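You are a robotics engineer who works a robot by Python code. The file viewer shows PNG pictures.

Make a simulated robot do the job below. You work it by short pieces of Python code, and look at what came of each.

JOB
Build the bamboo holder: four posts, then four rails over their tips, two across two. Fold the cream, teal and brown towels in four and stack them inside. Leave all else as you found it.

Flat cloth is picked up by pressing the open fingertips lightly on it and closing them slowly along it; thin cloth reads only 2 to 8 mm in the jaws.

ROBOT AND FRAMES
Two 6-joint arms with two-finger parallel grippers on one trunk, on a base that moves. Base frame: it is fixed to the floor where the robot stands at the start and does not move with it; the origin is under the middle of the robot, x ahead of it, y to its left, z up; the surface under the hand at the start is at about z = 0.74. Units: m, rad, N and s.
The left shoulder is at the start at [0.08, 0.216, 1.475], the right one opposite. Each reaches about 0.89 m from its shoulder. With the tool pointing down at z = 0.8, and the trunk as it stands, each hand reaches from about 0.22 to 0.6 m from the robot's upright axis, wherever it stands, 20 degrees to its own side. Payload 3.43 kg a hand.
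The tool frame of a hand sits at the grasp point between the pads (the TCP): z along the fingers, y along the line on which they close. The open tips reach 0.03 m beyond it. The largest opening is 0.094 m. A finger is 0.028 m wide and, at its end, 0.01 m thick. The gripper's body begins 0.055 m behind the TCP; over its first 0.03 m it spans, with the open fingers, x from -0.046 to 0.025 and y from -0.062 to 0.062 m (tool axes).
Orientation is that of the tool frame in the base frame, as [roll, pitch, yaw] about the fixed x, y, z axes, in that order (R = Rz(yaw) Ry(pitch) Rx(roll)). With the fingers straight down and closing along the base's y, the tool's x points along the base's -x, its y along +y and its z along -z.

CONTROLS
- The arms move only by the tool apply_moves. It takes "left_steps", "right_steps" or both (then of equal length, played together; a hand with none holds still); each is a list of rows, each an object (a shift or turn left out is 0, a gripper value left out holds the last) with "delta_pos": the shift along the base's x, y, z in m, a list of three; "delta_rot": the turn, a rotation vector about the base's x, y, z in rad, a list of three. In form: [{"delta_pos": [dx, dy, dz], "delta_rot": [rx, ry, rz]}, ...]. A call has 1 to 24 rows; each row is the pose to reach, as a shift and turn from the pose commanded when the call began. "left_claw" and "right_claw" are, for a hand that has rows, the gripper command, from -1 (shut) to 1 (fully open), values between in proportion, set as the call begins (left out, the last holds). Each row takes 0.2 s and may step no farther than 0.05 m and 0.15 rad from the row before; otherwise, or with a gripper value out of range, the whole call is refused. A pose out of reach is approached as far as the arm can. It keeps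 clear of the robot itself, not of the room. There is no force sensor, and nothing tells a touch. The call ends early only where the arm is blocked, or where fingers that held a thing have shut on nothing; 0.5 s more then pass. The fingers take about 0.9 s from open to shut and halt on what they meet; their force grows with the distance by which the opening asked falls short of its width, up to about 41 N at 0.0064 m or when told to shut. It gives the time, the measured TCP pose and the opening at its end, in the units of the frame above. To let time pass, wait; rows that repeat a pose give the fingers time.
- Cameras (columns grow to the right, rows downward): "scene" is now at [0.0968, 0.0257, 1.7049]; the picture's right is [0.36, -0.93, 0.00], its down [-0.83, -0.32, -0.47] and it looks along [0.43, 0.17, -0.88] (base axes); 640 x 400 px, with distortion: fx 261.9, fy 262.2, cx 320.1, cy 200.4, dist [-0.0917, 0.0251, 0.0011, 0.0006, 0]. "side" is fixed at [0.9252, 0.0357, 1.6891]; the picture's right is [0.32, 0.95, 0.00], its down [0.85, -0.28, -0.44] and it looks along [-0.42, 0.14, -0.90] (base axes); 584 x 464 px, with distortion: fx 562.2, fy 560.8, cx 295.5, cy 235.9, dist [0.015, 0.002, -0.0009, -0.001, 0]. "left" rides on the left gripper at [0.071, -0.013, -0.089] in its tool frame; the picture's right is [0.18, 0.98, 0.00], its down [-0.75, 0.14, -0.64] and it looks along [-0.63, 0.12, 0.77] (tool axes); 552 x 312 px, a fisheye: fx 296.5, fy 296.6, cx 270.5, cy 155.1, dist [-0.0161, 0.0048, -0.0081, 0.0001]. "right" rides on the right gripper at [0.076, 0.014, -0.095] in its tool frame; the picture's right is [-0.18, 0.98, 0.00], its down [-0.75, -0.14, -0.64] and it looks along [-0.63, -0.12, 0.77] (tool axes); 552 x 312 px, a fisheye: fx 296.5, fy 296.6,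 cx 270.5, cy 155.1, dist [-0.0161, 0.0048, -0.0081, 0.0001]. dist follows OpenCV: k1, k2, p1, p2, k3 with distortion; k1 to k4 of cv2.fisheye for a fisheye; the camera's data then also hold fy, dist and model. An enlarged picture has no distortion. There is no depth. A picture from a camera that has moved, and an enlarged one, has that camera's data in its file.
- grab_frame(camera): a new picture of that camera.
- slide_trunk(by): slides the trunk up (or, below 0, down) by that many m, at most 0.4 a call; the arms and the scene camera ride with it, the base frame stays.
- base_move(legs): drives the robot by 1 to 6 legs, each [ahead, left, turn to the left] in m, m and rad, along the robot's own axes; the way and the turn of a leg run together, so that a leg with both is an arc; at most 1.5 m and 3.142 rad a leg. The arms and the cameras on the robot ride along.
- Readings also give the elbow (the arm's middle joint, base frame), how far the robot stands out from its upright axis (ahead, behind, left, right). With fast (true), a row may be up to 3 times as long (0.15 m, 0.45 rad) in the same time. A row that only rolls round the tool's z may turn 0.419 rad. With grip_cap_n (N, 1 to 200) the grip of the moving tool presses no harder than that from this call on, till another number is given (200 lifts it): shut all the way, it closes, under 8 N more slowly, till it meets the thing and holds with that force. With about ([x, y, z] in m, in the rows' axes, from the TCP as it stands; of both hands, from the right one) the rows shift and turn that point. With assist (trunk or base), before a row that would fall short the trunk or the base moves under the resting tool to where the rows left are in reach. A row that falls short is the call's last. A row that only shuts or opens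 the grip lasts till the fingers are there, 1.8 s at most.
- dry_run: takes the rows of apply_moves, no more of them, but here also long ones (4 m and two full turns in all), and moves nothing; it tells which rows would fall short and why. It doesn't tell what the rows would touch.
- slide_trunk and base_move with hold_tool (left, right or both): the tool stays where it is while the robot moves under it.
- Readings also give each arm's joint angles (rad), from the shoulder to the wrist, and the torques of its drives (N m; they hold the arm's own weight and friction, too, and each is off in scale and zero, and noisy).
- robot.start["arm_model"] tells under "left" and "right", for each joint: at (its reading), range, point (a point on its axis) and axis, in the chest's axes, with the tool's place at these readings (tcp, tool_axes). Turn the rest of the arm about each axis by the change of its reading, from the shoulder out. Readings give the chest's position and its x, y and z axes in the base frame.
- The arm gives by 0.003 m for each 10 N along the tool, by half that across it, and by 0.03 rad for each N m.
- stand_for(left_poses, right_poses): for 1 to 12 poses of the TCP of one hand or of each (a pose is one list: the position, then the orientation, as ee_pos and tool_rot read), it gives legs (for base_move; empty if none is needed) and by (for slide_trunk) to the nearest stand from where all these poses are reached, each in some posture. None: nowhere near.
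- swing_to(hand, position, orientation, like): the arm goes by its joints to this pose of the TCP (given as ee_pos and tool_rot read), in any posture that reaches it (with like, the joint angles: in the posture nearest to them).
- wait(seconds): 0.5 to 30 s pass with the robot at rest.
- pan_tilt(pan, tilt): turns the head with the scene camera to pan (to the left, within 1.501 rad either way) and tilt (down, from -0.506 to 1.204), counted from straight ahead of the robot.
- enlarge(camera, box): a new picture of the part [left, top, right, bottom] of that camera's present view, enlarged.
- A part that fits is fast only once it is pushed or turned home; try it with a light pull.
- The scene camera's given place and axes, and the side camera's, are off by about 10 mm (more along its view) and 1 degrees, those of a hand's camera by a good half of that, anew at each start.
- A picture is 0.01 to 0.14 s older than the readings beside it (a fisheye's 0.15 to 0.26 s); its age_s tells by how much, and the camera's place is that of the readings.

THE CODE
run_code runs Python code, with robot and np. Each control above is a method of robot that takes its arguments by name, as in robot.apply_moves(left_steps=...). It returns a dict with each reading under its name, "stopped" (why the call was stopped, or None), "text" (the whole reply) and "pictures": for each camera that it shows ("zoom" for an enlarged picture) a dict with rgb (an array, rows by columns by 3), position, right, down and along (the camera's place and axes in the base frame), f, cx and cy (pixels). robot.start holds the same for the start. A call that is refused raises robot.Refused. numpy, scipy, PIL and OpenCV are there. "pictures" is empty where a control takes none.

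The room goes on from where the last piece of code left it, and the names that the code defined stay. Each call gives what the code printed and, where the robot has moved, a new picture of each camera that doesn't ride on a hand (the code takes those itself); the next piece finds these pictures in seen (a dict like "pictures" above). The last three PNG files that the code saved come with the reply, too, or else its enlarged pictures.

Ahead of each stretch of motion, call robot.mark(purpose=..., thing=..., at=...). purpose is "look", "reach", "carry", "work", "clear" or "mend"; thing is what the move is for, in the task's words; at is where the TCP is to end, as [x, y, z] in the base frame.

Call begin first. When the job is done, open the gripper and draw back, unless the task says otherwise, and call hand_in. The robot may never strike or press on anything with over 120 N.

Request:
begin()

```text
The code runs in /workdir/runs/start0.
time_s: 0.0
left_ee_pos: [0.381, 0.4736, 1.0204]
left_tool_rot: [3.14, 0.002, 3.142]
left_finger_gap: 0.094
left_joint angles: [0.709, 0.155, 0.0, 1.859, 0.0, -2.011, -0.709]
left_joint torques: [-0.06, 11.25, 0.18, 6.83, -0.04, -0.02, -0.02]
left_elbow: [0.15, 0.276, 1.123]
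right_ee_pos: [0.5223, -0.0324, 0.9754]
right_tool_rot: [-3.142, 0.0, -3.142]
right_finger_gap: 0.094
right_joint angles: [-0.393, 0.354, 0.0, 1.435, 0.0, -1.789, 0.393]
right_joint torques: [-0.78, 14.69, 0.16, 4.85, 0.13, -0.12, -0.14]
right_elbow: [0.228, -0.154, 1.148]
trunk travel left (down, up): [-0.807, 0.033]
robot x, y, heading: [-0.0015, 0.0041, 0.002]
stands out: [0.57, 0.33, 0.54, 0.31]
chest position: [0.0003, 0.0001, 1.4751]
chest axes: [[1.0, 0.0, -0.0002], [0.0, 1.0, -0.0001], [0.0002, 0.0001, 1.0]]
head pan, tilt: [0.367, 1.086]
at 0 s; pictures: scene, side
```

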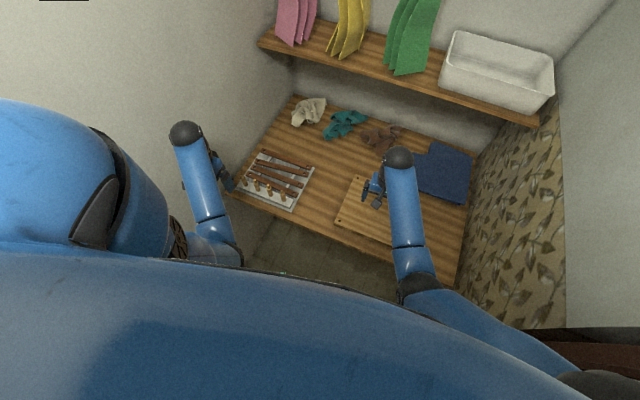

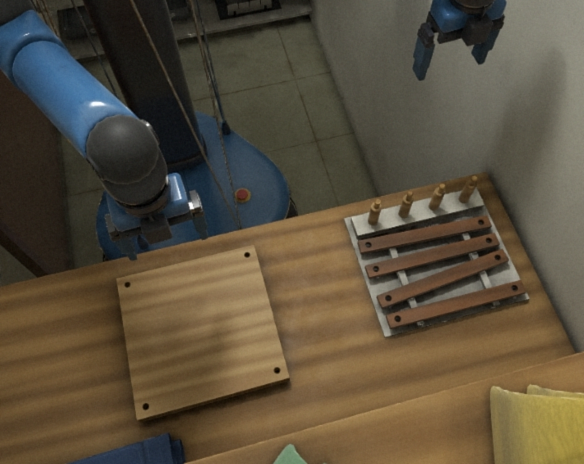

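```python
import numpy as np, cv2
from PIL import Image
print(robot.start.keys())
for k,v in robot.start['pictures'].items():
    print(k,{a:(b if a!='rgb' else b.shape) for a,b in v.items()})
print(robot.start['arm_model'])
r1=robot.enlarge(camera='side',box=[330,160,540,350])
r2=robot.enlarge(camera='side',box=[100,230,310,430])
r3=robot.enlarge(camera='scene',box=[220,70,490,270])
for r in (r1,r2,r3):
    print({a:(b if a!='rgb' else b.shape) for a,b in r['pictures']['zoom'].items()})
```

```text
dict_keys(['stopped', 'text', 'time_s', 'left_ee_pos', 'left_tool_rot', 'left_finger_gap', 'left_joint angles', 'left_joint torques', 'left_elbow', 'right_ee_pos', 'right_tool_rot', 'right_finger_gap', 'right_joint angles', 'right_joint torques', 'right_elbow', 'trunk travel left (down, up)', 'robot x, y, heading', 'stands out', 'chest position', 'chest axes', 'head pan, tilt', 'pictures', 'arm_model'])
scene {'position': array([0.0968, 0.0257, 1.7049]), 'right': array([ 0.3588, -0.9334,  0.    ]), 'down': array([-0.8259, -0.3175, -0.466 ]), 'along': array([ 0.435 ,  0.1672, -0.8848]), 'f': 261.9, 'cx': 320.1, 'cy': 200.4, 'fy': 262.2, 'dist': array([-0.0917,  0.0251,  0.0011,  0.0006,  0.    ]), 'model': 'radial', 'age_s': 0.135, 'rgb': (400, 640, 3)}
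right {'position': array([ 0.446 , -0.0188,  1.0696]), 'right': array([0.1827, 0.9831, 0.0012]), 'down': array([ 0.7534, -0.1408,  0.6423]), 'along': array([ 0.6317, -0.1165, -0.7665]), 'f': 296.5, 'cx': 270.5, 'cy': 155.1, 'fy': 296.6, 'dist': array([-0.0161,  0.0048, -0.0081,  0.0001]), 'model': 'fisheye', 'age_s': 0.235, 'rgb': (312, 552, 3)}
left {'position': array([0.3084, 0.4604, 1.1087]), 'right': array([-0.1853,  0.9827,  0.0031]), 'down': array([0.7515, 0.1397, 0.6448]), 'along': array([ 0.6332,  0.1219, -0.7643]), 'f': 296.5, 'cx': 270.5, 'cy': 155.1, 'fy': 296.6, 'dist': array([-0.0161,  0.0048, -0.0081,  0.0001]), 'model': 'fisheye', 'age_s': 0.169, 'rgb': (312, 552, 3)}
side {'position': array([0.9252, 0.0357, 1.6891]), 'right': array([0.3153, 0.949 , 0.    ]), 'down': array([ 0.8508, -0.2827, -0.4429]), 'along': array([-0.4203,  0.1397, -0.8966]), 'f': 562.2, 'cx': 295.5, 'cy': 235.9, 'fy': 560.8, 'dist': array([ 0.015 ,  0.002 , -0.0009, -0.001 ,  0.    ]), 'model': 'radial', 'age_s': 0.128, 'rgb': (464, 584, 3)}
{'left': {'at': [0.70878, 0.15533, 0.0, 1.85843, 0.0, -2.01027, -0.7086], 'range': [[-1.8675, 1.8675], [-1.15192, 2.16421], [0.0, 0.0], [0.03491, 2.56563], [-2.86234, 2.86234], [-2.00713, 2.00713], [-3.00197, 3.00197]], 'point': [[0.0797, 0.2155, 0.1021], [0.0797, 0.2155, 0.0002], [0.0925, 0.2265, -0.1072], [0.1501, 0.2758, -0.3521], [0.2319, 0.3459, -0.3419], [0.38, 0.4729, -0.2493], [0.3802, 0.4731, -0.3193]], 'axis': [[-0.0002, -0.0001, 1.0], [0.6508, -0.7592, 0.0001], [0.0, 0.0, 0.0], [0.6508, -0.7592, 0.0001], [-0.6858, -0.588, -0.4289], [0.6509, -0.7592, 0.0], [-0.0029, -0.0025, 1.0]], 'slides': [False, False, False, False, False, False, False], 'tcp': [0.3806, 0.4734, -0.4543], 'tool_axes': [[-1.0, 0.0, -0.0029], [0.0, 1.0, 0.0025], [0.0029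, 0.0025, -1.0]]}, 'right': {'at': [-0.39287, 0.35413, 0.0, 1.43449, -0.00035, -1.78826, 0.3927], 'range': [[-1.8675, 1.8675], [-1.15192, 2.16421], [0.0, 0.0], [0.03491, 2.56563], [-2.86234, 2.86234], [-2.00713, 2.00713], [-3.00197, 3.00197]], 'point': [[0.0797, -0.2158, 0.1021], [0.0797, -0.2158, 0.0002], [0.1146, -0.2013, -0.1018], [0.228, -0.1543, -0.3269], [0.327, -0.1133, -0.341], [0.5218, -0.0326, -0.2943], [0.5218, -0.0326, -0.3643]], 'axis': [[0.0002, 0.0001, -1.0], [0.3828, -0.9238, 0.0], [0.0, 0.0, 0.0], [0.3828, -0.9238, 0.0], [0.902, 0.3737, 0.2164], [0.3827, -0.9239, 0.0003], [0.0007, 0.0, -1.0]], 'slides': [False, False, False, False, False, False, False], 'tcp': [0.5219, -0.0326, -0.4993], 'tool_axes': [[-1.0, -0.0001, -0.0007], [-0.0001, 1.0, 0.0], [0.0007, 0.0, -1.0]]}}
{'position': array([0.9252, 0.0357, 1.6891]), 'right': array([0.3153, 0.949 , 0.    ]), 'down': array([ 0.8508, -0.2827, -0.4429]), 'along': array([-0.4203,  0.1397, -0.8966]), 'f': 1363.8, 'cx': -46.0, 'cy': 184.4, 'age_s': 0.128, 'rgb': (462, 584, 3)}
{'position': array([0.9252, 0.0357, 1.6891]), 'right': array([0.3153, 0.949 , 0.    ]), 'down': array([ 0.8508, -0.2827, -0.4429]), 'along': array([-0.4203,  0.1397, -0.8966]), 'f': 1296.8, 'cx': 499.8, 'cy': 13.5, 'age_s': 0.128, 'rgb': (462, 584, 3)}
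{'position': array([0.0968, 0.0257, 1.7049]), 'right': array([ 0.3588, -0.9334,  0.    ]), 'down': array([-0.8259, -0.3175, -0.466 ]), 'along': array([ 0.435 ,  0.1672, -0.8848]), 'f': 494.0, 'cx': 248.5, 'cy': 260.3, 'age_s': 0.135, 'rgb': (397, 640, 3)}
at 0 s; pictures: 002_zoom.png, 003_zoom.png, 004_zoom.png
```

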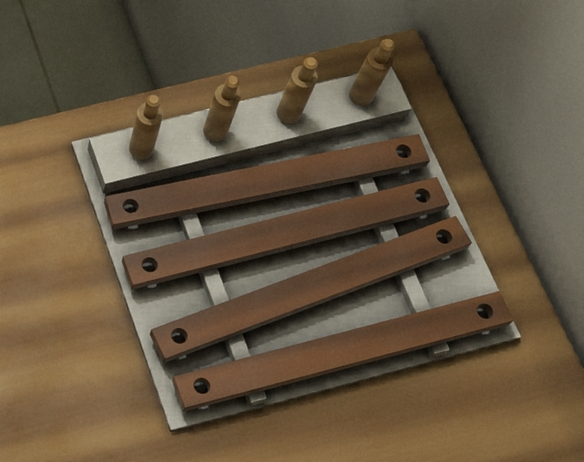

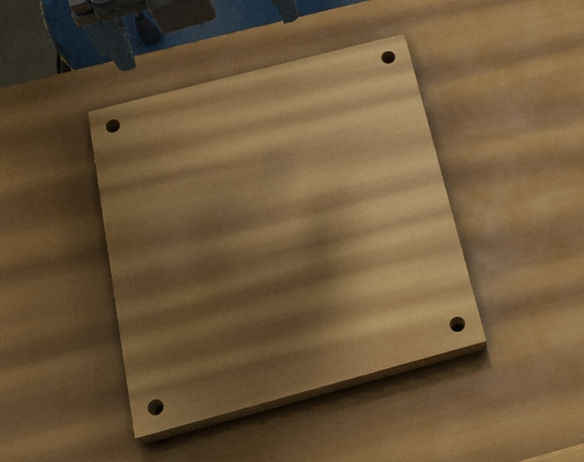

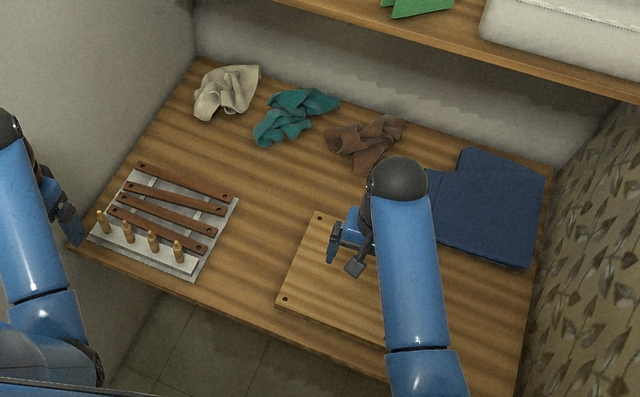

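```python
from scipy.spatial.transform import Rotation as Rot
def ray(p,u,v):
    K=np.array([[p['f'],0,p['cx']],[0,p.get('fy',p['f']),p['cy']],[0,0,1.]])
    pt=np.array([[[u,v]]],float)
    m=p.get('model')
    if m=='fisheye': x,y=cv2.fisheye.undistortPoints(pt,K,np.array(p['dist'],float))[0,0]
    elif m=='radial': x,y=cv2.undistortPointsIter(pt,K,np.array(p['dist'],float),None,None,(3,100,1e-9))[0,0]
    else: x,y=(u-p['cx'])/p['f'],(v-p['cy'])/p['f']
    d=x*p['right']+y*p['down']+p['along']
    return np.array(p['position']),d/np.linalg.norm(d)
def onz(p,u,v,z):
    o,d=ray(p,u,v); return o+d*(z-o[2])/d[2]
def proj(p,X):
    X=np.atleast_2d(X)-p['position']
    c=np.stack([X@p['right'],X@p['down'],X@p['along']],1)
    K=np.array([[p['f'],0,p['cx']],[0,p.get('fy',p['f']),p['cy']],[0,0,1.]])
    m=p.get('model')
    if m=='fisheye': uv=cv2.fisheye.projectPoints(c[:,None,:],np.zeros(3),np.zeros(3),K,np.array(p['dist'],float))[0]
    elif m=='radial': uv=cv2.projectPoints(c,np.zeros(3),np.zeros(3),K,np.array(p['dist'],float))[0]
    else: uv=cv2.projectPoints(c,np.zeros(3),np.zeros(3),K,np.zeros(5))[0]
    return uv.reshape(-1,2).squeeze()
def tri(*obs):
    A=np.zeros((3,3));b=np.zeros(3);rs=[]
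    for p,u,v in obs:
        o,d=ray(p,u,v);M=np.eye(3)-np.outer(d,d);A+=M;b+=M@o;rs.append((o,M))
    X=np.linalg.solve(A,b)
    return X,[round(float(np.linalg.norm(M@(X-o))),4) for o,M in rs]
np.set_printoptions(precision=4,suppress=True,linewidth=150)
def grab(c): return robot.grab_frame(camera=c)['pictures'][c]
def zoom(c,box): return robot.enlarge(camera=c,box=[int(b) for b in box])['pictures']['zoom']
def save(p,name,s=1):
    im=p['rgb'] if isinstance(p,dict) else p
    if s!=1: im=cv2.resize(im,None,fx=s,fy=s,interpolation=cv2.INTER_CUBIC)
    Image.fromarray(im).save(name)
Z1,Z2,Z3=[r['pictures']['zoom'] for r in (r1,r2,r3)]
L0=grab('left');R0=grab('right')
save(L0,'l.png',2);save(R0,'r.png',2)
for n,a,b in [('h near left',(388,57),(285,298)),('h far left',(457,324),(319,218))]:
    print(n,tri((Z2,*a),(Z3,*b)))
for a,b in [((152,101),(177,242)),((232,80),(150,232)),((310,62),(125,222)),((386,45),(101,212))]:
    print(tri((Z1,*a),(Z3,*b)))
```

```text
h near left (array([0.5019, 0.0927, 0.7693]), [0.0082, 0.0082])
h far left (array([0.7157, 0.0834, 0.766 ]), [0.0103, 0.0103])
(array([0.5078, 0.3308, 0.8409]), [0.0072, 0.0072])
(array([0.5094, 0.3923, 0.8405]), [0.007, 0.007])
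(array([0.5129, 0.4521, 0.8396]), [0.0064, 0.0064])
(array([0.517 , 0.5109, 0.8392]), [0.0059, 0.0059])
at 0 s; pictures: l.png, r.png
```

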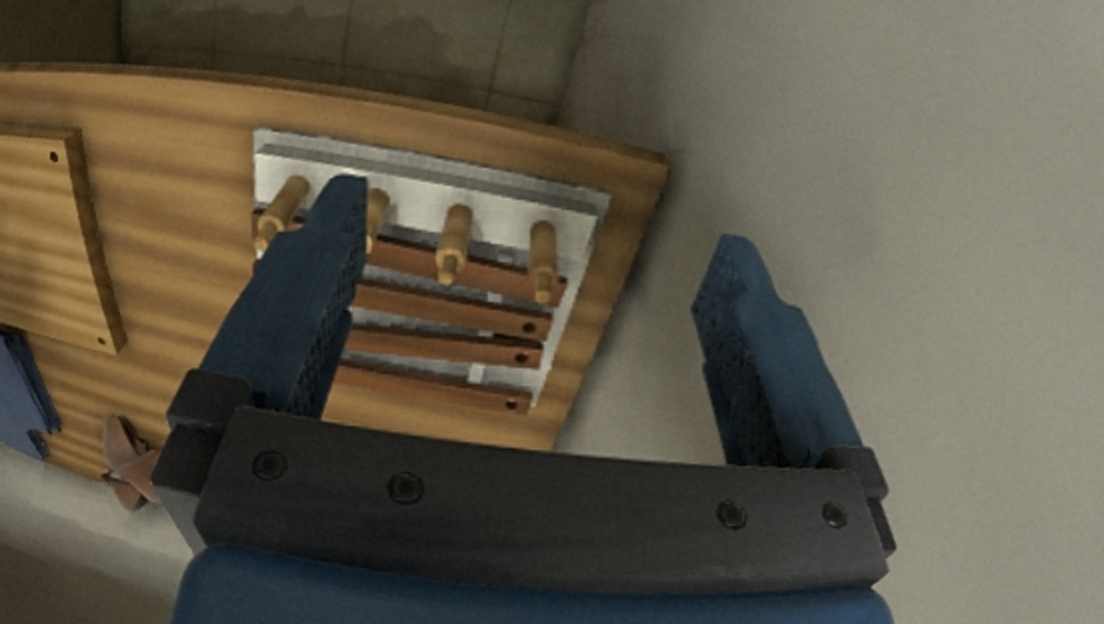

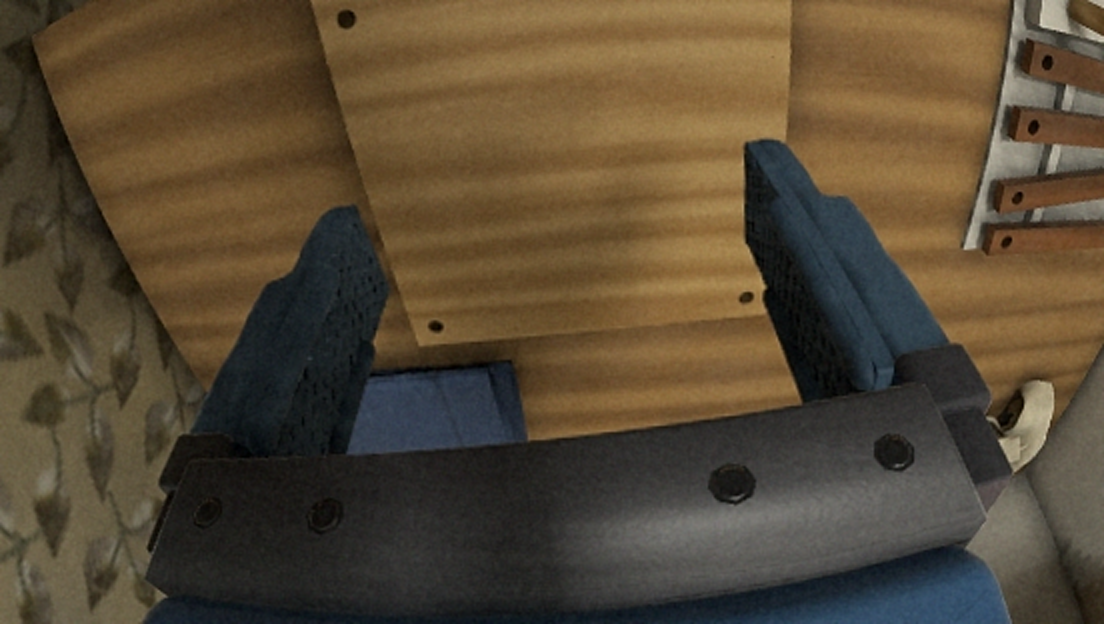

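```python
S0=robot.start['pictures']['scene'];D0=robot.start['pictures']['side']
Za=zoom('scene',[280,85,410,165]); Zb=zoom('side',[355,165,495,235]); Zc=zoom('scene',[225,140,335,220])
def plane(p,a,b):
    o,d1=ray(p,*a);_,d2=ray(p,*b);n=np.cross(d1,d2);n/=np.linalg.norm(n);return n,n@o
n1,c1=plane(S0,(258,42),(540,120));n2,c2=plane(D0,(190,461),(583,352))
for y in (-0.2,0.1,0.4):
    print('shelf edge',y,np.linalg.solve([[n1[0],n1[2]],[n2[0],n2[2]]],[c1-n1[1]*y,c2-n2[1]*y]))
for n,uv in dict(tfl=(68,245),tbl=(196,58),tbr=(557,170),cream=(226,92),teal=(290,115),brown=(365,140),blue1=(531,268),blue2=(545,175),blue3=(463,148)).items():
    print(n,onz(Z3,*uv,0.74))
```

```text
shelf edge -0.2 [0.8486 1.1735]
shelf edge 0.1 [0.8665 1.168 ]
shelf edge 0.4 [0.8845 1.1624]
tfl [0.4621 0.6001 0.74  ]
tbl [1.1189 0.5769 0.74  ]
tbr [ 1.0743 -0.4059  0.74  ]
cream [1.0271 0.4482 0.74  ]
teal [1.0105 0.2608 0.74  ]
brown [0.9984 0.0562 0.74  ]
blue1 [ 0.7753 -0.3762  0.74  ]
blue2 [ 1.0481 -0.38    0.74  ]
blue3 [ 1.0613 -0.1798  0.74  ]
at 0 s; pictures: 007_zoom.png, 008_zoom.png, 009_zoom.png
```

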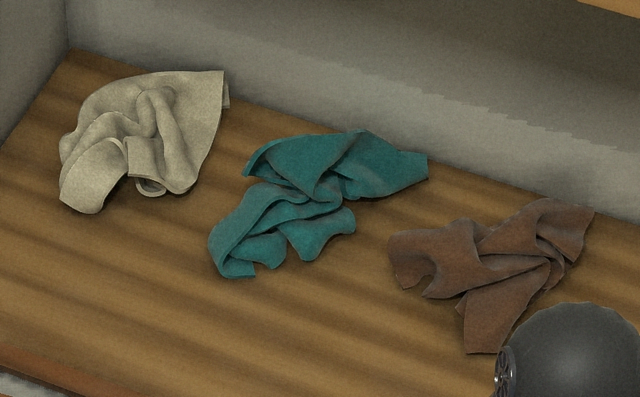

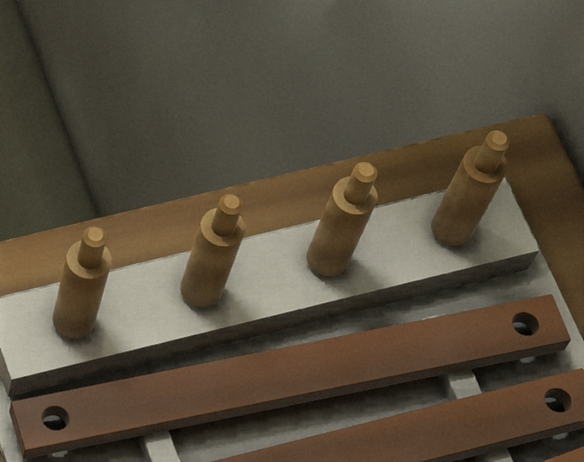

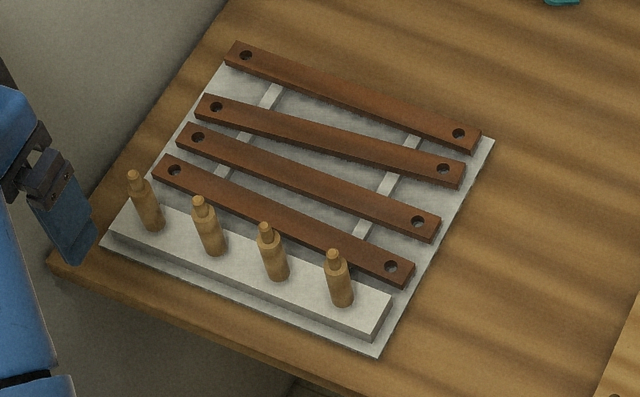

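```python
Zd=zoom('side',[0,0,380,300]); Ze=zoom('scene',[200,170,480,320]); Zf=zoom('scene',[240,0,580,160])
```

```text
at 0 s; pictures: 010_zoom.png, 011_zoom.png, 012_zoom.png
```

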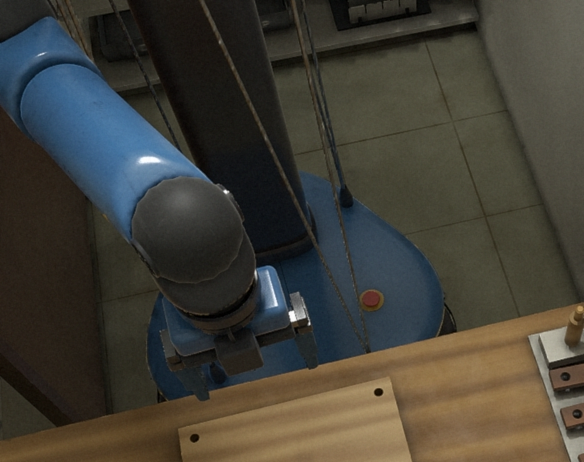

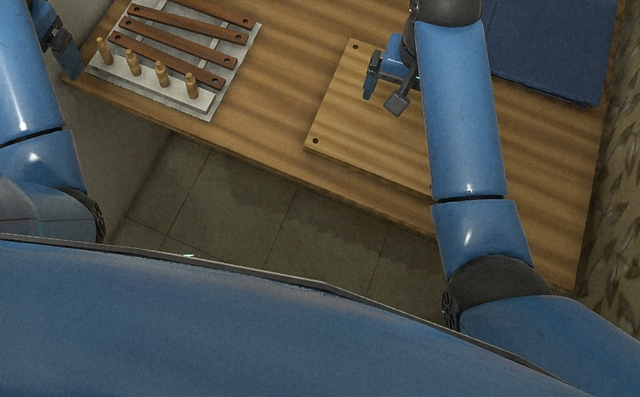

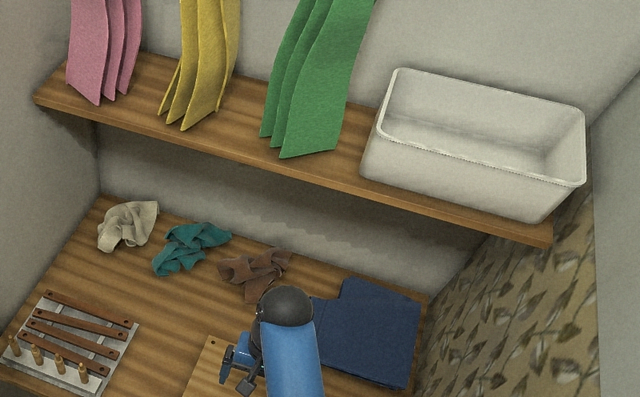

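```python
LF1=zoom('left',[90,70,230,210]); LF2=zoom('left',[320,100,460,240]); LF3=zoom('left',[60,60,480,312])
print({a:(b if a!='rgb' else b.shape) for a,b in LF1.items()})
```

```text
{'position': array([0.3084, 0.4604, 1.1087]), 'right': array([-0.1853,  0.9827,  0.0031]), 'down': array([0.7515, 0.1397, 0.6448]), 'along': array([ 0.6332,  0.1219, -0.7643]), 'f': 934.6, 'cx': 680.4, 'cy': 334.9, 'age_s': 0.169, 'rgb': (552, 552, 3)}
at 0 s; pictures: 013_zoom.png, 014_zoom.png, 015_zoom.png
```

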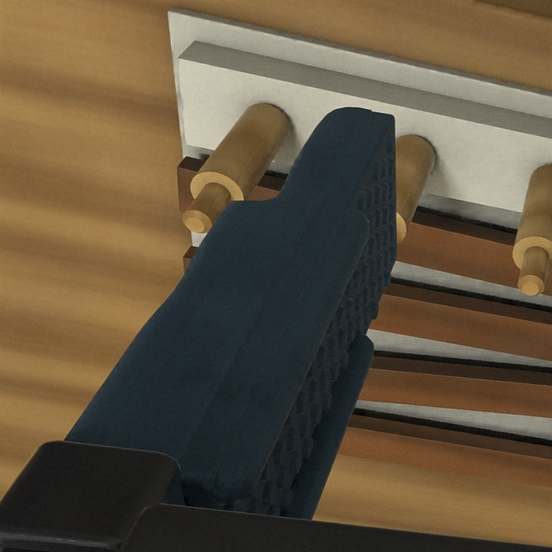

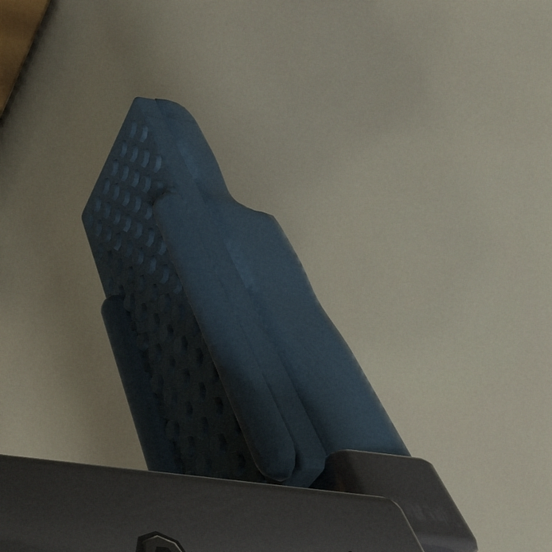

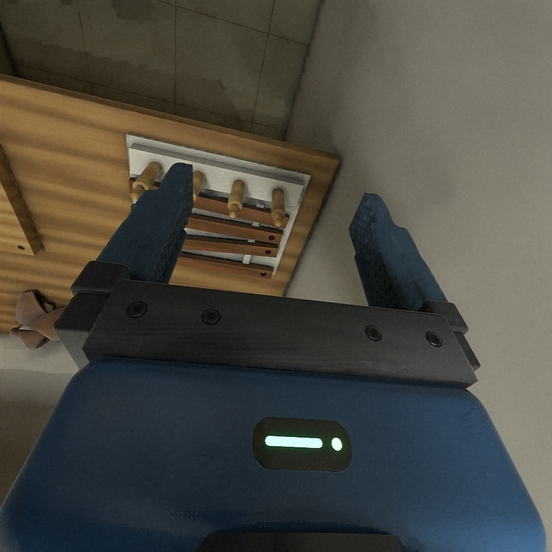

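```python
st=robot.start
def TR(r,h): return np.array(r[h+'_ee_pos']),Rot.from_euler('xyz',r[h+'_tool_rot']).as_matrix()
tp,tR=TR(st,'left')
def on_tool_y(p,u,v,tp,tR,y):
    o,d=ray(p,u,v);o=tR.T@(o-tp);d=tR.T@d;return o+d*(y-o[1])/d[1]
def on_tool_z(p,u,v,tp,tR,z):
    o,d=ray(p,u,v);o=tR.T@(o-tp);d=tR.T@d;return o+d*(z-o[2])/d[2]
for p,uv,y in [(LF1,(394,115),-.047),(LF1,(394,262),-.047),(LF2,(136,98),.047),(LF2,(82,218),.047)]:
    print(on_tool_y(p,*uv,tp,tR,y),on_tool_z(p,*uv,tp,tR,.03))
print('cam in tool',tR.T@(LF1['position']-tp),tR.T@np.stack([LF1['right'],LF1['down'],LF1['along']],1))
AM=st['arm_model']
def fk(h,q):
    m=AM[h];R=np.eye(3);t=np.zeros(3);pts=[]
    for i in range(7):
        a=np.array(m['axis'][i],float);p=np.array(m['point'][i])
        pts.append(R@p+t)
        if np.linalg.norm(a)<.5: continue
        Ri=Rot.from_rotvec(a/np.linalg.norm(a)*(q[i]-m['at'][i])).as_matrix()
        t=R@(p-Ri@p)+t;R=R@Ri
    return R@np.array(m['tcp'])+t,R@np.array(m['tool_axes']).T,np.array(pts)
from scipy.optimize import least_squares
def ik(h,pos,R,chest,yaw=0,q0=None):
    m=AM[h];Rc=Rot.from_euler('z',yaw).as_matrix();p=Rc.T@(np.array(pos)-chest);R=Rc.T@R
    idx=[0,1,3,4,5,6];rg=np.array(m['range'])[idx]
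    q0=np.array(m['at'] if q0 is None else q0)
    def f(x):
        q=np.zeros(7);q[idx]=x;a,b,_=fk(h,q)
        return np.r_[a-p,0.2*Rot.from_matrix(b@R.T).as_rotvec()]
    s=least_squares(f,np.clip(q0[idx],rg[:,0]+1e-3,rg[:,1]-1e-3),bounds=(rg[:,0],rg[:,1]))
    q=np.zeros(7);q[idx]=s.x
    return q,np.linalg.norm(s.fun),fk(h,q)[2]@Rc.T+chest
RD=np.diag([-1.,1,-1])
def Rz(a): return Rot.from_euler('z',a).as_matrix()
def Ry(a): return Rot.from_euler('y',a).as_matrix()
def Rx(a): return Rot.from_euler('x',a).as_matrix()
for bx,by,cz in [(0.15,0,1.40),(0.2,0,1.40),(0.2,0,1.42),(0.22,-0.0,1.44),(0.18,0,1.36)]:
    print(bx,by,cz)
    for P in [(0.51,0.33,0.9),(0.51,0.51,0.82),(0.7,0.42,0.79),(0.56,0.42,0.9),(0.50,0.09,0.9),(0.5,-0.125,0.82),(0.715,-0.125,0.82),(0.715,0.085,0.82)]:
        q,e,pts=ik('left',P,RD,np.array([bx,by,cz]));print('  ',P,q.round(2),round(e,4))
```

```text
[-0.0088 -0.047   0.0574] [ 0.0064 -0.0406  0.03  ]
[-0.0392 -0.047   0.0562] [-0.0189 -0.0408  0.03  ]
[0.0041 0.047  0.0344] [0.0065 0.0449 0.03  ]
[-0.0209  0.047   0.0339] [-0.0179  0.0451  0.03  ]
cam in tool [ 0.0724 -0.013  -0.0885] [[ 0.1849 -0.7528 -0.6317]
 [ 0.9828  0.1404  0.1204]
 [-0.0019 -0.6431  0.7658]]
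0.15 0 1.4
   (0.51, 0.33, 0.9) [ 0.39 -0.13  0.    2.03  0.   -1.9  -0.39] 0.0
   (0.51, 0.51, 0.82) [ 0.81  0.14  0.    1.48  0.   -1.62 -0.81] 0.0
   (0.7, 0.42, 0.79) [ 0.41  0.52  0.    0.82  0.   -1.34 -0.41] 0.0
   (0.56, 0.42, 0.9) [ 0.55  0.1   0.    1.78  0.   -1.88 -0.55] 0.0
   (0.5, 0.09, 0.9) [-0.43 -0.14  0.    2.04  0.   -1.9   0.44] 0.0
   (0.5, -0.125, 0.82) [-0.9   0.22  0.    1.37  0.   -1.59  0.9 ] 0.0
   (0.715, -0.125, 0.82) [-0.61  0.9   0.    0.22  0.   -1.07  0.61] 0.0133
   (0.715, 0.085, 0.82) [-0.26  0.44  0.    1.04  0.   -1.49  0.26] 0.0
0.2 0 1.4
   (0.51, 0.33, 0.9) [ 0.46 -0.26  0.    2.15  0.   -1.89 -0.46] 0.0
   (0.51, 0.51, 0.82) [ 0.91  0.05  0.    1.59 -0.   -1.64 -0.91] 0.0
   (0.7, 0.42, 0.79) [ 0.45  0.34  0.    1.1   0.   -1.45 -0.45] 0.0
   (0.56, 0.42, 0.9) [ 0.63 -0.01  0.    1.91  0.   -1.9  -0.63] 0.0
   (0.5, 0.09, 0.9) [-0.52 -0.27  0.    2.16  0.   -1.89  0.52] 0.0
   (0.5, -0.125, 0.82) [-1.    0.14  0.    1.48  0.   -1.62  1.  ] 0.0
   (0.715, -0.125, 0.82) [-0.66  0.67  0.    0.65  0.   -1.32  0.66] 0.0
   (0.715, 0.085, 0.82) [-0.29  0.28  0.    1.29  0.   -1.57  0.29] 0.0
0.2 0 1.42
   (0.51, 0.33, 0.9) [ 0.46 -0.27  0.    2.09  0.   -1.83 -0.46] 0.0
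   (0.51, 0.51, 0.82) [ 0.91  0.05  0.    1.52 -0.   -1.58 -0.91] 0.0
   (0.7, 0.42, 0.79) [ 0.45  0.36  0.    1.01  0.   -1.37 -0.45] 0.0
   (0.56, 0.42, 0.9) [ 0.63 -0.02  0.    1.85  0.   -1.84 -0.63] 0.0
   (0.5, 0.09, 0.9) [-0.52 -0.28  0.    2.1   0.   -1.82  0.52] 0.0
   (0.5, -0.125, 0.82) [-1.    0.14  0.    1.41  0.   -1.56  1.  ] 0.0
   (0.715, -0.125, 0.82) [-0.66  0.74  0.    0.45  0.   -1.19  0.66] 0.0
   (0.715, 0.085, 0.82) [-0.29  0.29  0.    1.21  0.   -1.5   0.29] 0.0
0.22 -0.0 1.44
   (0.51, 0.33, 0.9) [ 0.5  -0.32  0.    2.07  0.   -1.75 -0.5 ] 0.0
   (0.51, 0.51, 0.82) [ 0.95  0.03  0.    1.49 -0.   -1.52 -0.95] 0.0
   (0.7, 0.42, 0.79) [ 0.47  0.32  0.    1.    0.   -1.32 -0.47] 0.0
   (0.56, 0.42, 0.9) [ 0.67 -0.07  0.    1.84  0.   -1.78 -0.67] 0.0
   (0.5, 0.09, 0.9) [-0.56 -0.33  0.    2.08  0.   -1.75  0.56] 0.0
   (0.5, -0.125, 0.82) [-1.04  0.12  0.    1.38  0.   -1.5   1.04] 0.0
   (0.715, -0.125, 0.82) [-0.69  0.69  0.    0.47  0.   -1.16  0.69] 0.0
   (0.715, 0.085, 0.82) [-0.3   0.24  0.    1.21  0.   -1.46  0.3 ] 0.0
0.18 0 1.36
   (0.51, 0.33, 0.9) [ 0.43 -0.18  0.    2.21  0.   -2.01 -0.43] 0.0039
   (0.51, 0.51, 0.82) [ 0.87  0.08  0.    1.67 -0.   -1.76 -0.87] 0.0
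   (0.7, 0.42, 0.79) [ 0.43  0.38  0.    1.18  0.   -1.55 -0.43] 0.0
   (0.56, 0.42, 0.9) [ 0.6   0.06  0.    1.95  0.   -2.01 -0.6 ] 0.002
   (0.5, 0.09, 0.9) [-0.48 -0.2   0.    2.22  0.   -2.01  0.48] 0.0037
   (0.5, -0.125, 0.82) [-0.96  0.17  0.    1.57  0.   -1.74  0.96] 0.0
   (0.715, -0.125, 0.82) [-0.64  0.69  0.    0.75  0.   -1.44  0.64] 0.0
   (0.715, 0.085, 0.82) [-0.28  0.33  0.    1.34  0.   -1.67  0.28] 0.0
at 0 s; pictures: none, as the robot has not moved
```

```python
SIZE=dict(side=(584,464),scene=(640,400),left=(552,312),right=(552,312))
COR={c:np.zeros(6) for c in SIZE}   # true pose = told pose * correction (camera axes)
def fix(p,c,cor=None):
    cor=COR[c] if cor is None else cor
    A=np.stack([p['right'],p['down'],p['along']],1)
    U,_,Vt=np.linalg.svd(A);A=U@Vt
    B=A@Rot.from_rotvec(cor[3:]).as_matrix()
    q=dict(p);q['position']=p['position']+A@cor[:3];q['right'],q['down'],q['along']=B.T
    return q
def meta(p): return {k:v for k,v in p.items() if k!='rgb'}
def zat(c,uv,w=None):
    W,H=SIZE[c];w=w or int(W/6);h=w if c in('left','right') else int(w*H/W)
    l=int(np.clip(uv[0]-w/2,0,W-w));t=int(np.clip(uv[1]-h/2,0,H-h))
    return zoom(c,[l,t,l+w,t+h])
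def blob(p,uv,rad,search=3.0,frac=0.72):
    im=p['rgb'].astype(np.float32);g=cv2.GaussianBlur(im[...,0]*0.6+im[...,1]*0.4,(0,0),1.0)
    H,W=g.shape;yy,xx=np.mgrid[:H,:W]
    gb=cv2.GaussianBlur(g,(0,0),max(1,rad*0.5));gb2=cv2.GaussianBlur(g,(0,0),max(1,rad*1.4))
    sc=gb/(gb2+1);sc[(xx-uv[0])**2+(yy-uv[1])**2>(search*rad)**2]=9
    y0,x0=np.unravel_index(sc.argmin(),sc.shape)
    c=np.array([x0,y0],float);e=None
    from scipy.ndimage import map_coordinates
    for it in range(3):
        pts=[]
        for a in np.linspace(0,2*np.pi,48,endpoint=False):
            rr=np.linspace(0.25*rad,1.7*rad,80);v=map_coordinates(g,[c[1]+rr*np.sin(a),c[0]+rr*np.cos(a)],order=1,mode='nearest')
            d=np.gradient(v);k=d.argmax()
            w=np.clip(d-0.6*d[k],0,None)*(abs(np.arange(80)-k)<8);r_=(w*rr).sum()/max(w.sum(),1e-9)
            pts.append(c+r_*np.array([np.cos(a),np.sin(a)]))
        pts=np.array(pts,np.float32);keep=np.ones(len(pts),bool)
        for j in range(4):
            e=cv2.fitEllipse(pts[keep]);th=np.radians(e[2]);d=pts-np.array(e[0])
            x=(d@[np.cos(th),np.sin(th)])/(e[1][0]/2);y=(d@[-np.sin(th),np.cos(th)])/(e[1][1]/2)
            res=abs(np.hypot(x,y)-1);keep=res<=max(np.percentile(res,75),0.03)
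        c=np.array(e[0])
    return c,e
def tile(p,c,e=None,half=40,lab='',s=3):
    im=cv2.copyMakeBorder(p['rgb'],300,300,300,300,cv2.BORDER_CONSTANT)
    x0,y0=int(round(c[0]))-half,int(round(c[1]))-half
    s=240/(2*half)
    t=cv2.resize(im[y0+300:y0+300+2*half,x0+300:x0+300+2*half],(240,240),interpolation=cv2.INTER_CUBIC).copy()
    m=lambda q:((q[0]-x0+.5)*s-.5,(q[1]-y0+.5)*s-.5)
    if e is not None: cv2.ellipse(t,(m(e[0]),(e[1][0]*s,e[1][1]*s),e[2]),(0,255,0),1)
    cv2.drawMarker(t,tuple(int(round(a)) for a in m(c)),(255,0,0),cv2.MARKER_CROSS,9,1)
    cv2.putText(t,lab,(3,14),0,0.5,(255,255,255),1);return t
def sheet(ts,name,n=6):
    ts=list(ts)
    while len(ts)%n: ts.append(np.zeros((240,240,3),np.uint8))
    save(np.vstack([np.hstack(ts[i:i+n]) for i in range(0,len(ts),n)]),name)
OBS=[];PT={}
# rough points
for n,uv in dict(hNL=(388,57),hFL=(457,324),hNR=(113,126),hFR=(155,407)).items(): PT[n]=onz(Z2,*uv,0.762)
for n,uv in dict(r1R=(130,206),r1L=(403,151),r2R=(149,265),r2L=(422,196),r3R=(179,336),r3L=(444,236),r4R=(201,386),r4L=(485,312)).items(): PT[n]=onz(Z1,*uv,0.77)
print(PT)
def see_holes(c,items,name=None,rad=0.0055,search=2.5,full=None):
    full=full or grab(c);out=[];ts=[]
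    for n,uv in items.items():
        if uv is None: 
            uvf=proj(fix(full,c),PT[n]);z=zat(c,uvf);g=proj(fix(z,c),PT[n])
        else:
            z=zat(c,uv);o,d=ray(full,*uv);g=proj(z,o+d)
        rp=rad*z['f']/((PT[n]-z['position'])@z['along'])
        cc,e=blob(z,g,rp,search)
        out.append((c,meta(z),n,cc));ts.append(tile(z,cc,e,int(max(14,rp*2.2)),c+' '+n+' %.1f'%(max(e[1])/rp*rad*1000)))
    return out,ts
o1,t1=see_holes('side',{n:None for n in PT})
zs=lambda p,u,v:proj(S0,sum(ray(p,u,v)))
o2,t2=see_holes('scene',dict(hNL=zs(Z3,285,298),hFL=zs(Z3,319,218),r1R=zs(Zc,391,266),r2R=zs(Zc,417,221),r3R=zs(Zc,443,168),r4R=zs(Zc,458,133),r1L=zs(Zc,174,170),r2L=zs(Zc,197,137),r3L=zs(Zc,216,107),r4L=zs(Zc,245,55)))
o3,t3=see_holes('left',dict(hNL=(27,78),hFL=(50,171),r2L=(264,163),r3L=(260,179),r4L=(256,202)))
o4,t4=see_holes('right',dict(hNR=(173,10),hFR=(218,163),hFL=(373,149),r1R=(523,31),r2R=(516,63),r3R=(508,99),r4R=(503,121)))
sheet(t1+t2+t3+t4,'s.png')
```

```text
{'hNL': array([0.4991, 0.0849, 0.762 ]), 'hFL': array([0.7153, 0.0733, 0.762 ]), 'hNR': array([ 0.4884, -0.1308,  0.762 ]), 'hFR': array([ 0.704 , -0.1427,  0.762 ]), 'r1R': array([0.5528, 0.2978, 0.77  ]), 'r1L': array([0.5752, 0.512 , 0.77  ]), 'r2R': array([0.6016, 0.2934, 0.77  ]), 'r2L': array([0.614 , 0.5083, 0.77  ]), 'r3R': array([0.6592, 0.2931, 0.77  ]), 'r3L': array([0.6486, 0.5086, 0.77  ]), 'r4R': array([0.6984, 0.2934, 0.77  ]), 'r4L': array([0.7117, 0.5087, 0.77  ])}
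at 0 s; pictures: s.png
```

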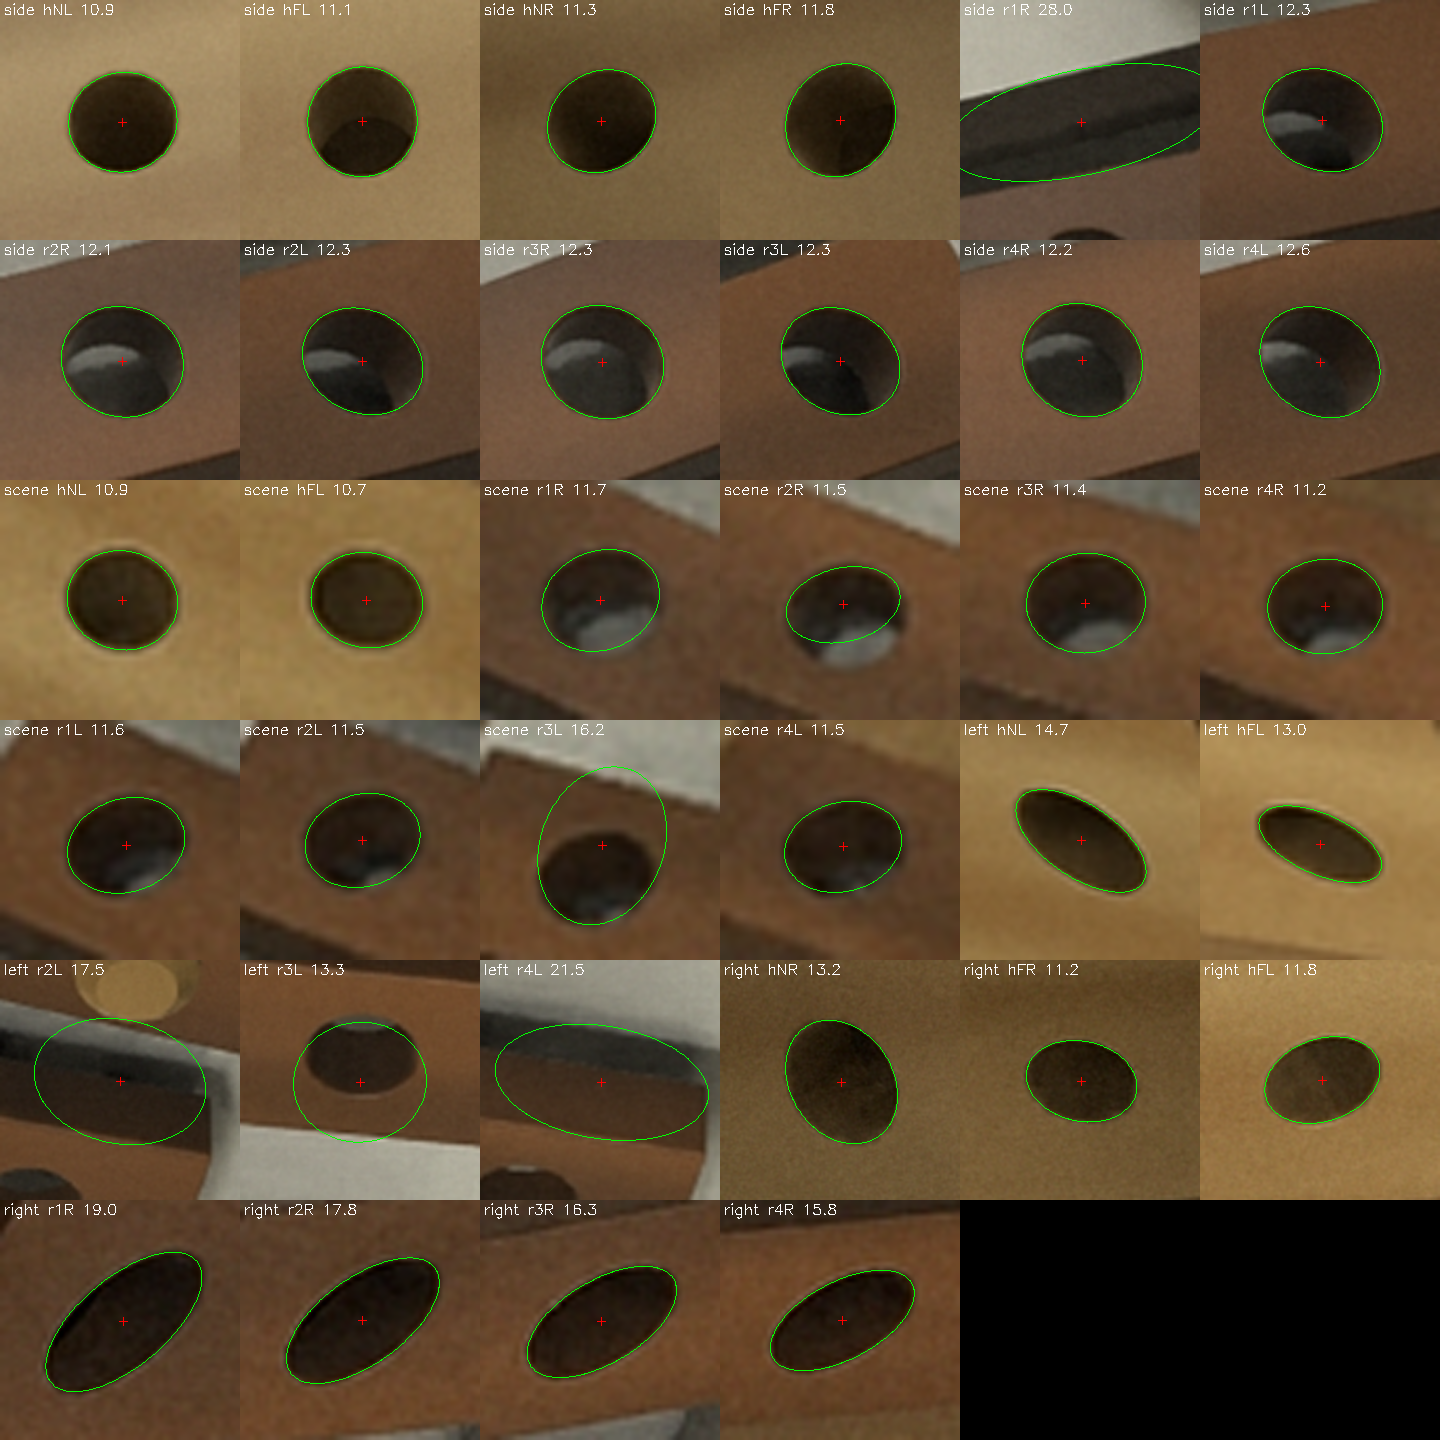

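```python
from scipy.ndimage import map_coordinates
def rect(p,X,half=0.016,res=0.0001,ax=None):
    n=int(round(half/res));g=np.arange(-n,n+1)*res
    a,b=np.meshgrid(g,g)
    e1,e2=(np.array([0,-1.,0]),np.array([-1.,0,0])) if ax is None else ax
    P=X+a[...,None]*e1+b[...,None]*e2
    uv=proj(p,P.reshape(-1,3)).reshape(2*n+1,2*n+1,2).astype(np.float32)
    return cv2.remap(p['rgb'],uv[...,0],uv[...,1],cv2.INTER_LINEAR),P
def circ(p,X,rad,search=0.005,sign=1,ax=None,tol=0.07):
    half=rad*1.3+search;res=0.0001
    im,P=rect(p,X,half,res,ax);f=im.astype(np.float32)
    g=cv2.GaussianBlur(np.log(8+np.clip(f[...,0]-0.6*f[...,2],0,None)),(0,0),2.5)
    gx=cv2.Sobel(g,cv2.CV_32F,1,0)/8;gy=cv2.Sobel(g,cv2.CV_32F,0,1)/8
    m=np.hypot(gx,gy);k=np.percentile(m,92);gx=gx/np.sqrt(m*m+k*k);gy=gy/np.sqrt(m*m+k*k)
    best=None
    for r in np.arange(rad*(1-tol),rad*(1+tol),0.00005)/res:
        n=int(rad*1.25/res);yy,xx=np.mgrid[-n:n+1,-n:n+1].astype(np.float32);d=np.hypot(xx,yy)+1e-6
        w=np.exp(-(d-r)**2/2);w/=w.sum()
        s=sign*(cv2.filter2D(gx,-1,w*xx/d)+cv2.filter2D(gy,-1,w*yy/d))
        c0=s.shape[0]//2;Y,Xg=np.mgrid[:s.shape[0],:s.shape[1]];s[np.hypot(Y-c0,Xg-c0)>search/res]=-9
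        i,j=np.unravel_index(s.argmax(),s.shape)
        if best is None or s[i,j]>best[0]: best=(s[i,j],i,j,r)
    sc,i,j,r=best
    t=im.copy();cv2.circle(t,(int(j),int(i)),int(round(r)),(0,255,0),1);cv2.drawMarker(t,(int(j),int(i)),(255,0,0),0,9,1)
    return P[i,j],r*res,sc,cv2.resize(t,(240,240))
RAD=lambda n:{'h':0.0055,'r':0.006,'t':0.004}[n[0]]
def see(c,items,search=0.005,full=None):
    full=full or grab(c);out=[];ts=[]
    if not isinstance(items,dict): items={n:None for n in items}
    W,H=SIZE[c]
    for n,uv in items.items():
        X=PT[n] if uv is None else onz(fix(full,c),*uv,PT[n][2])
        if (X-full['position'])@full['along']<0.02: continue
        uv=proj(fix(full,c),X)
        if not(4<uv[0]<W-4 and 4<uv[1]<H-4): continue
        z=zat(c,uv);zf=fix(z,c)
        Xc,r,sc,t=circ(zf,X,RAD(n),search,-1 if n[0]=='t' else 1)
        cv2.putText(t,'%s %s d%.1f s%.2f'%(c,n,r*2000,sc),(3,14),0,0.5,(255,255,255),1)
        out.append((c,meta(z),n,proj(zf,Xc),sc));ts.append(t)
    return out,ts
o1,t1=see('side',list(PT))
o2,t2=see('scene',dict(hNL=zs(Z3,285,298),hFL=zs(Z3,319,218),r1R=zs(Zc,391,266),r2R=zs(Zc,417,221),r3R=zs(Zc,443,168),r4R=zs(Zc,458,133),r1L=zs(Zc,174,170),r2L=zs(Zc,197,137),r3L=zs(Zc,216,107),r4L=zs(Zc,245,55)))
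o3,t3=see('left',dict(hNL=(27,78),hFL=(50,171),r2L=(264,163),r3L=(260,179),r4L=(256,202)))
o4,t4=see('right',dict(hNR=(173,10),hFR=(218,163),hFL=(373,149),r1R=(523,31),r2R=(516,63),r3R=(508,99),r4R=(503,121)))
sheet(t1+t2+t3+t4,'s.png')
RF1=zoom('right',[100,85,240,225]); RF2=zoom('right',[340,50,480,190])
save(np.hstack([RF1['rgb'],RF2['rgb']]),'rf.png')
```

```text
at 0 s; pictures: s.png, rf.png
```

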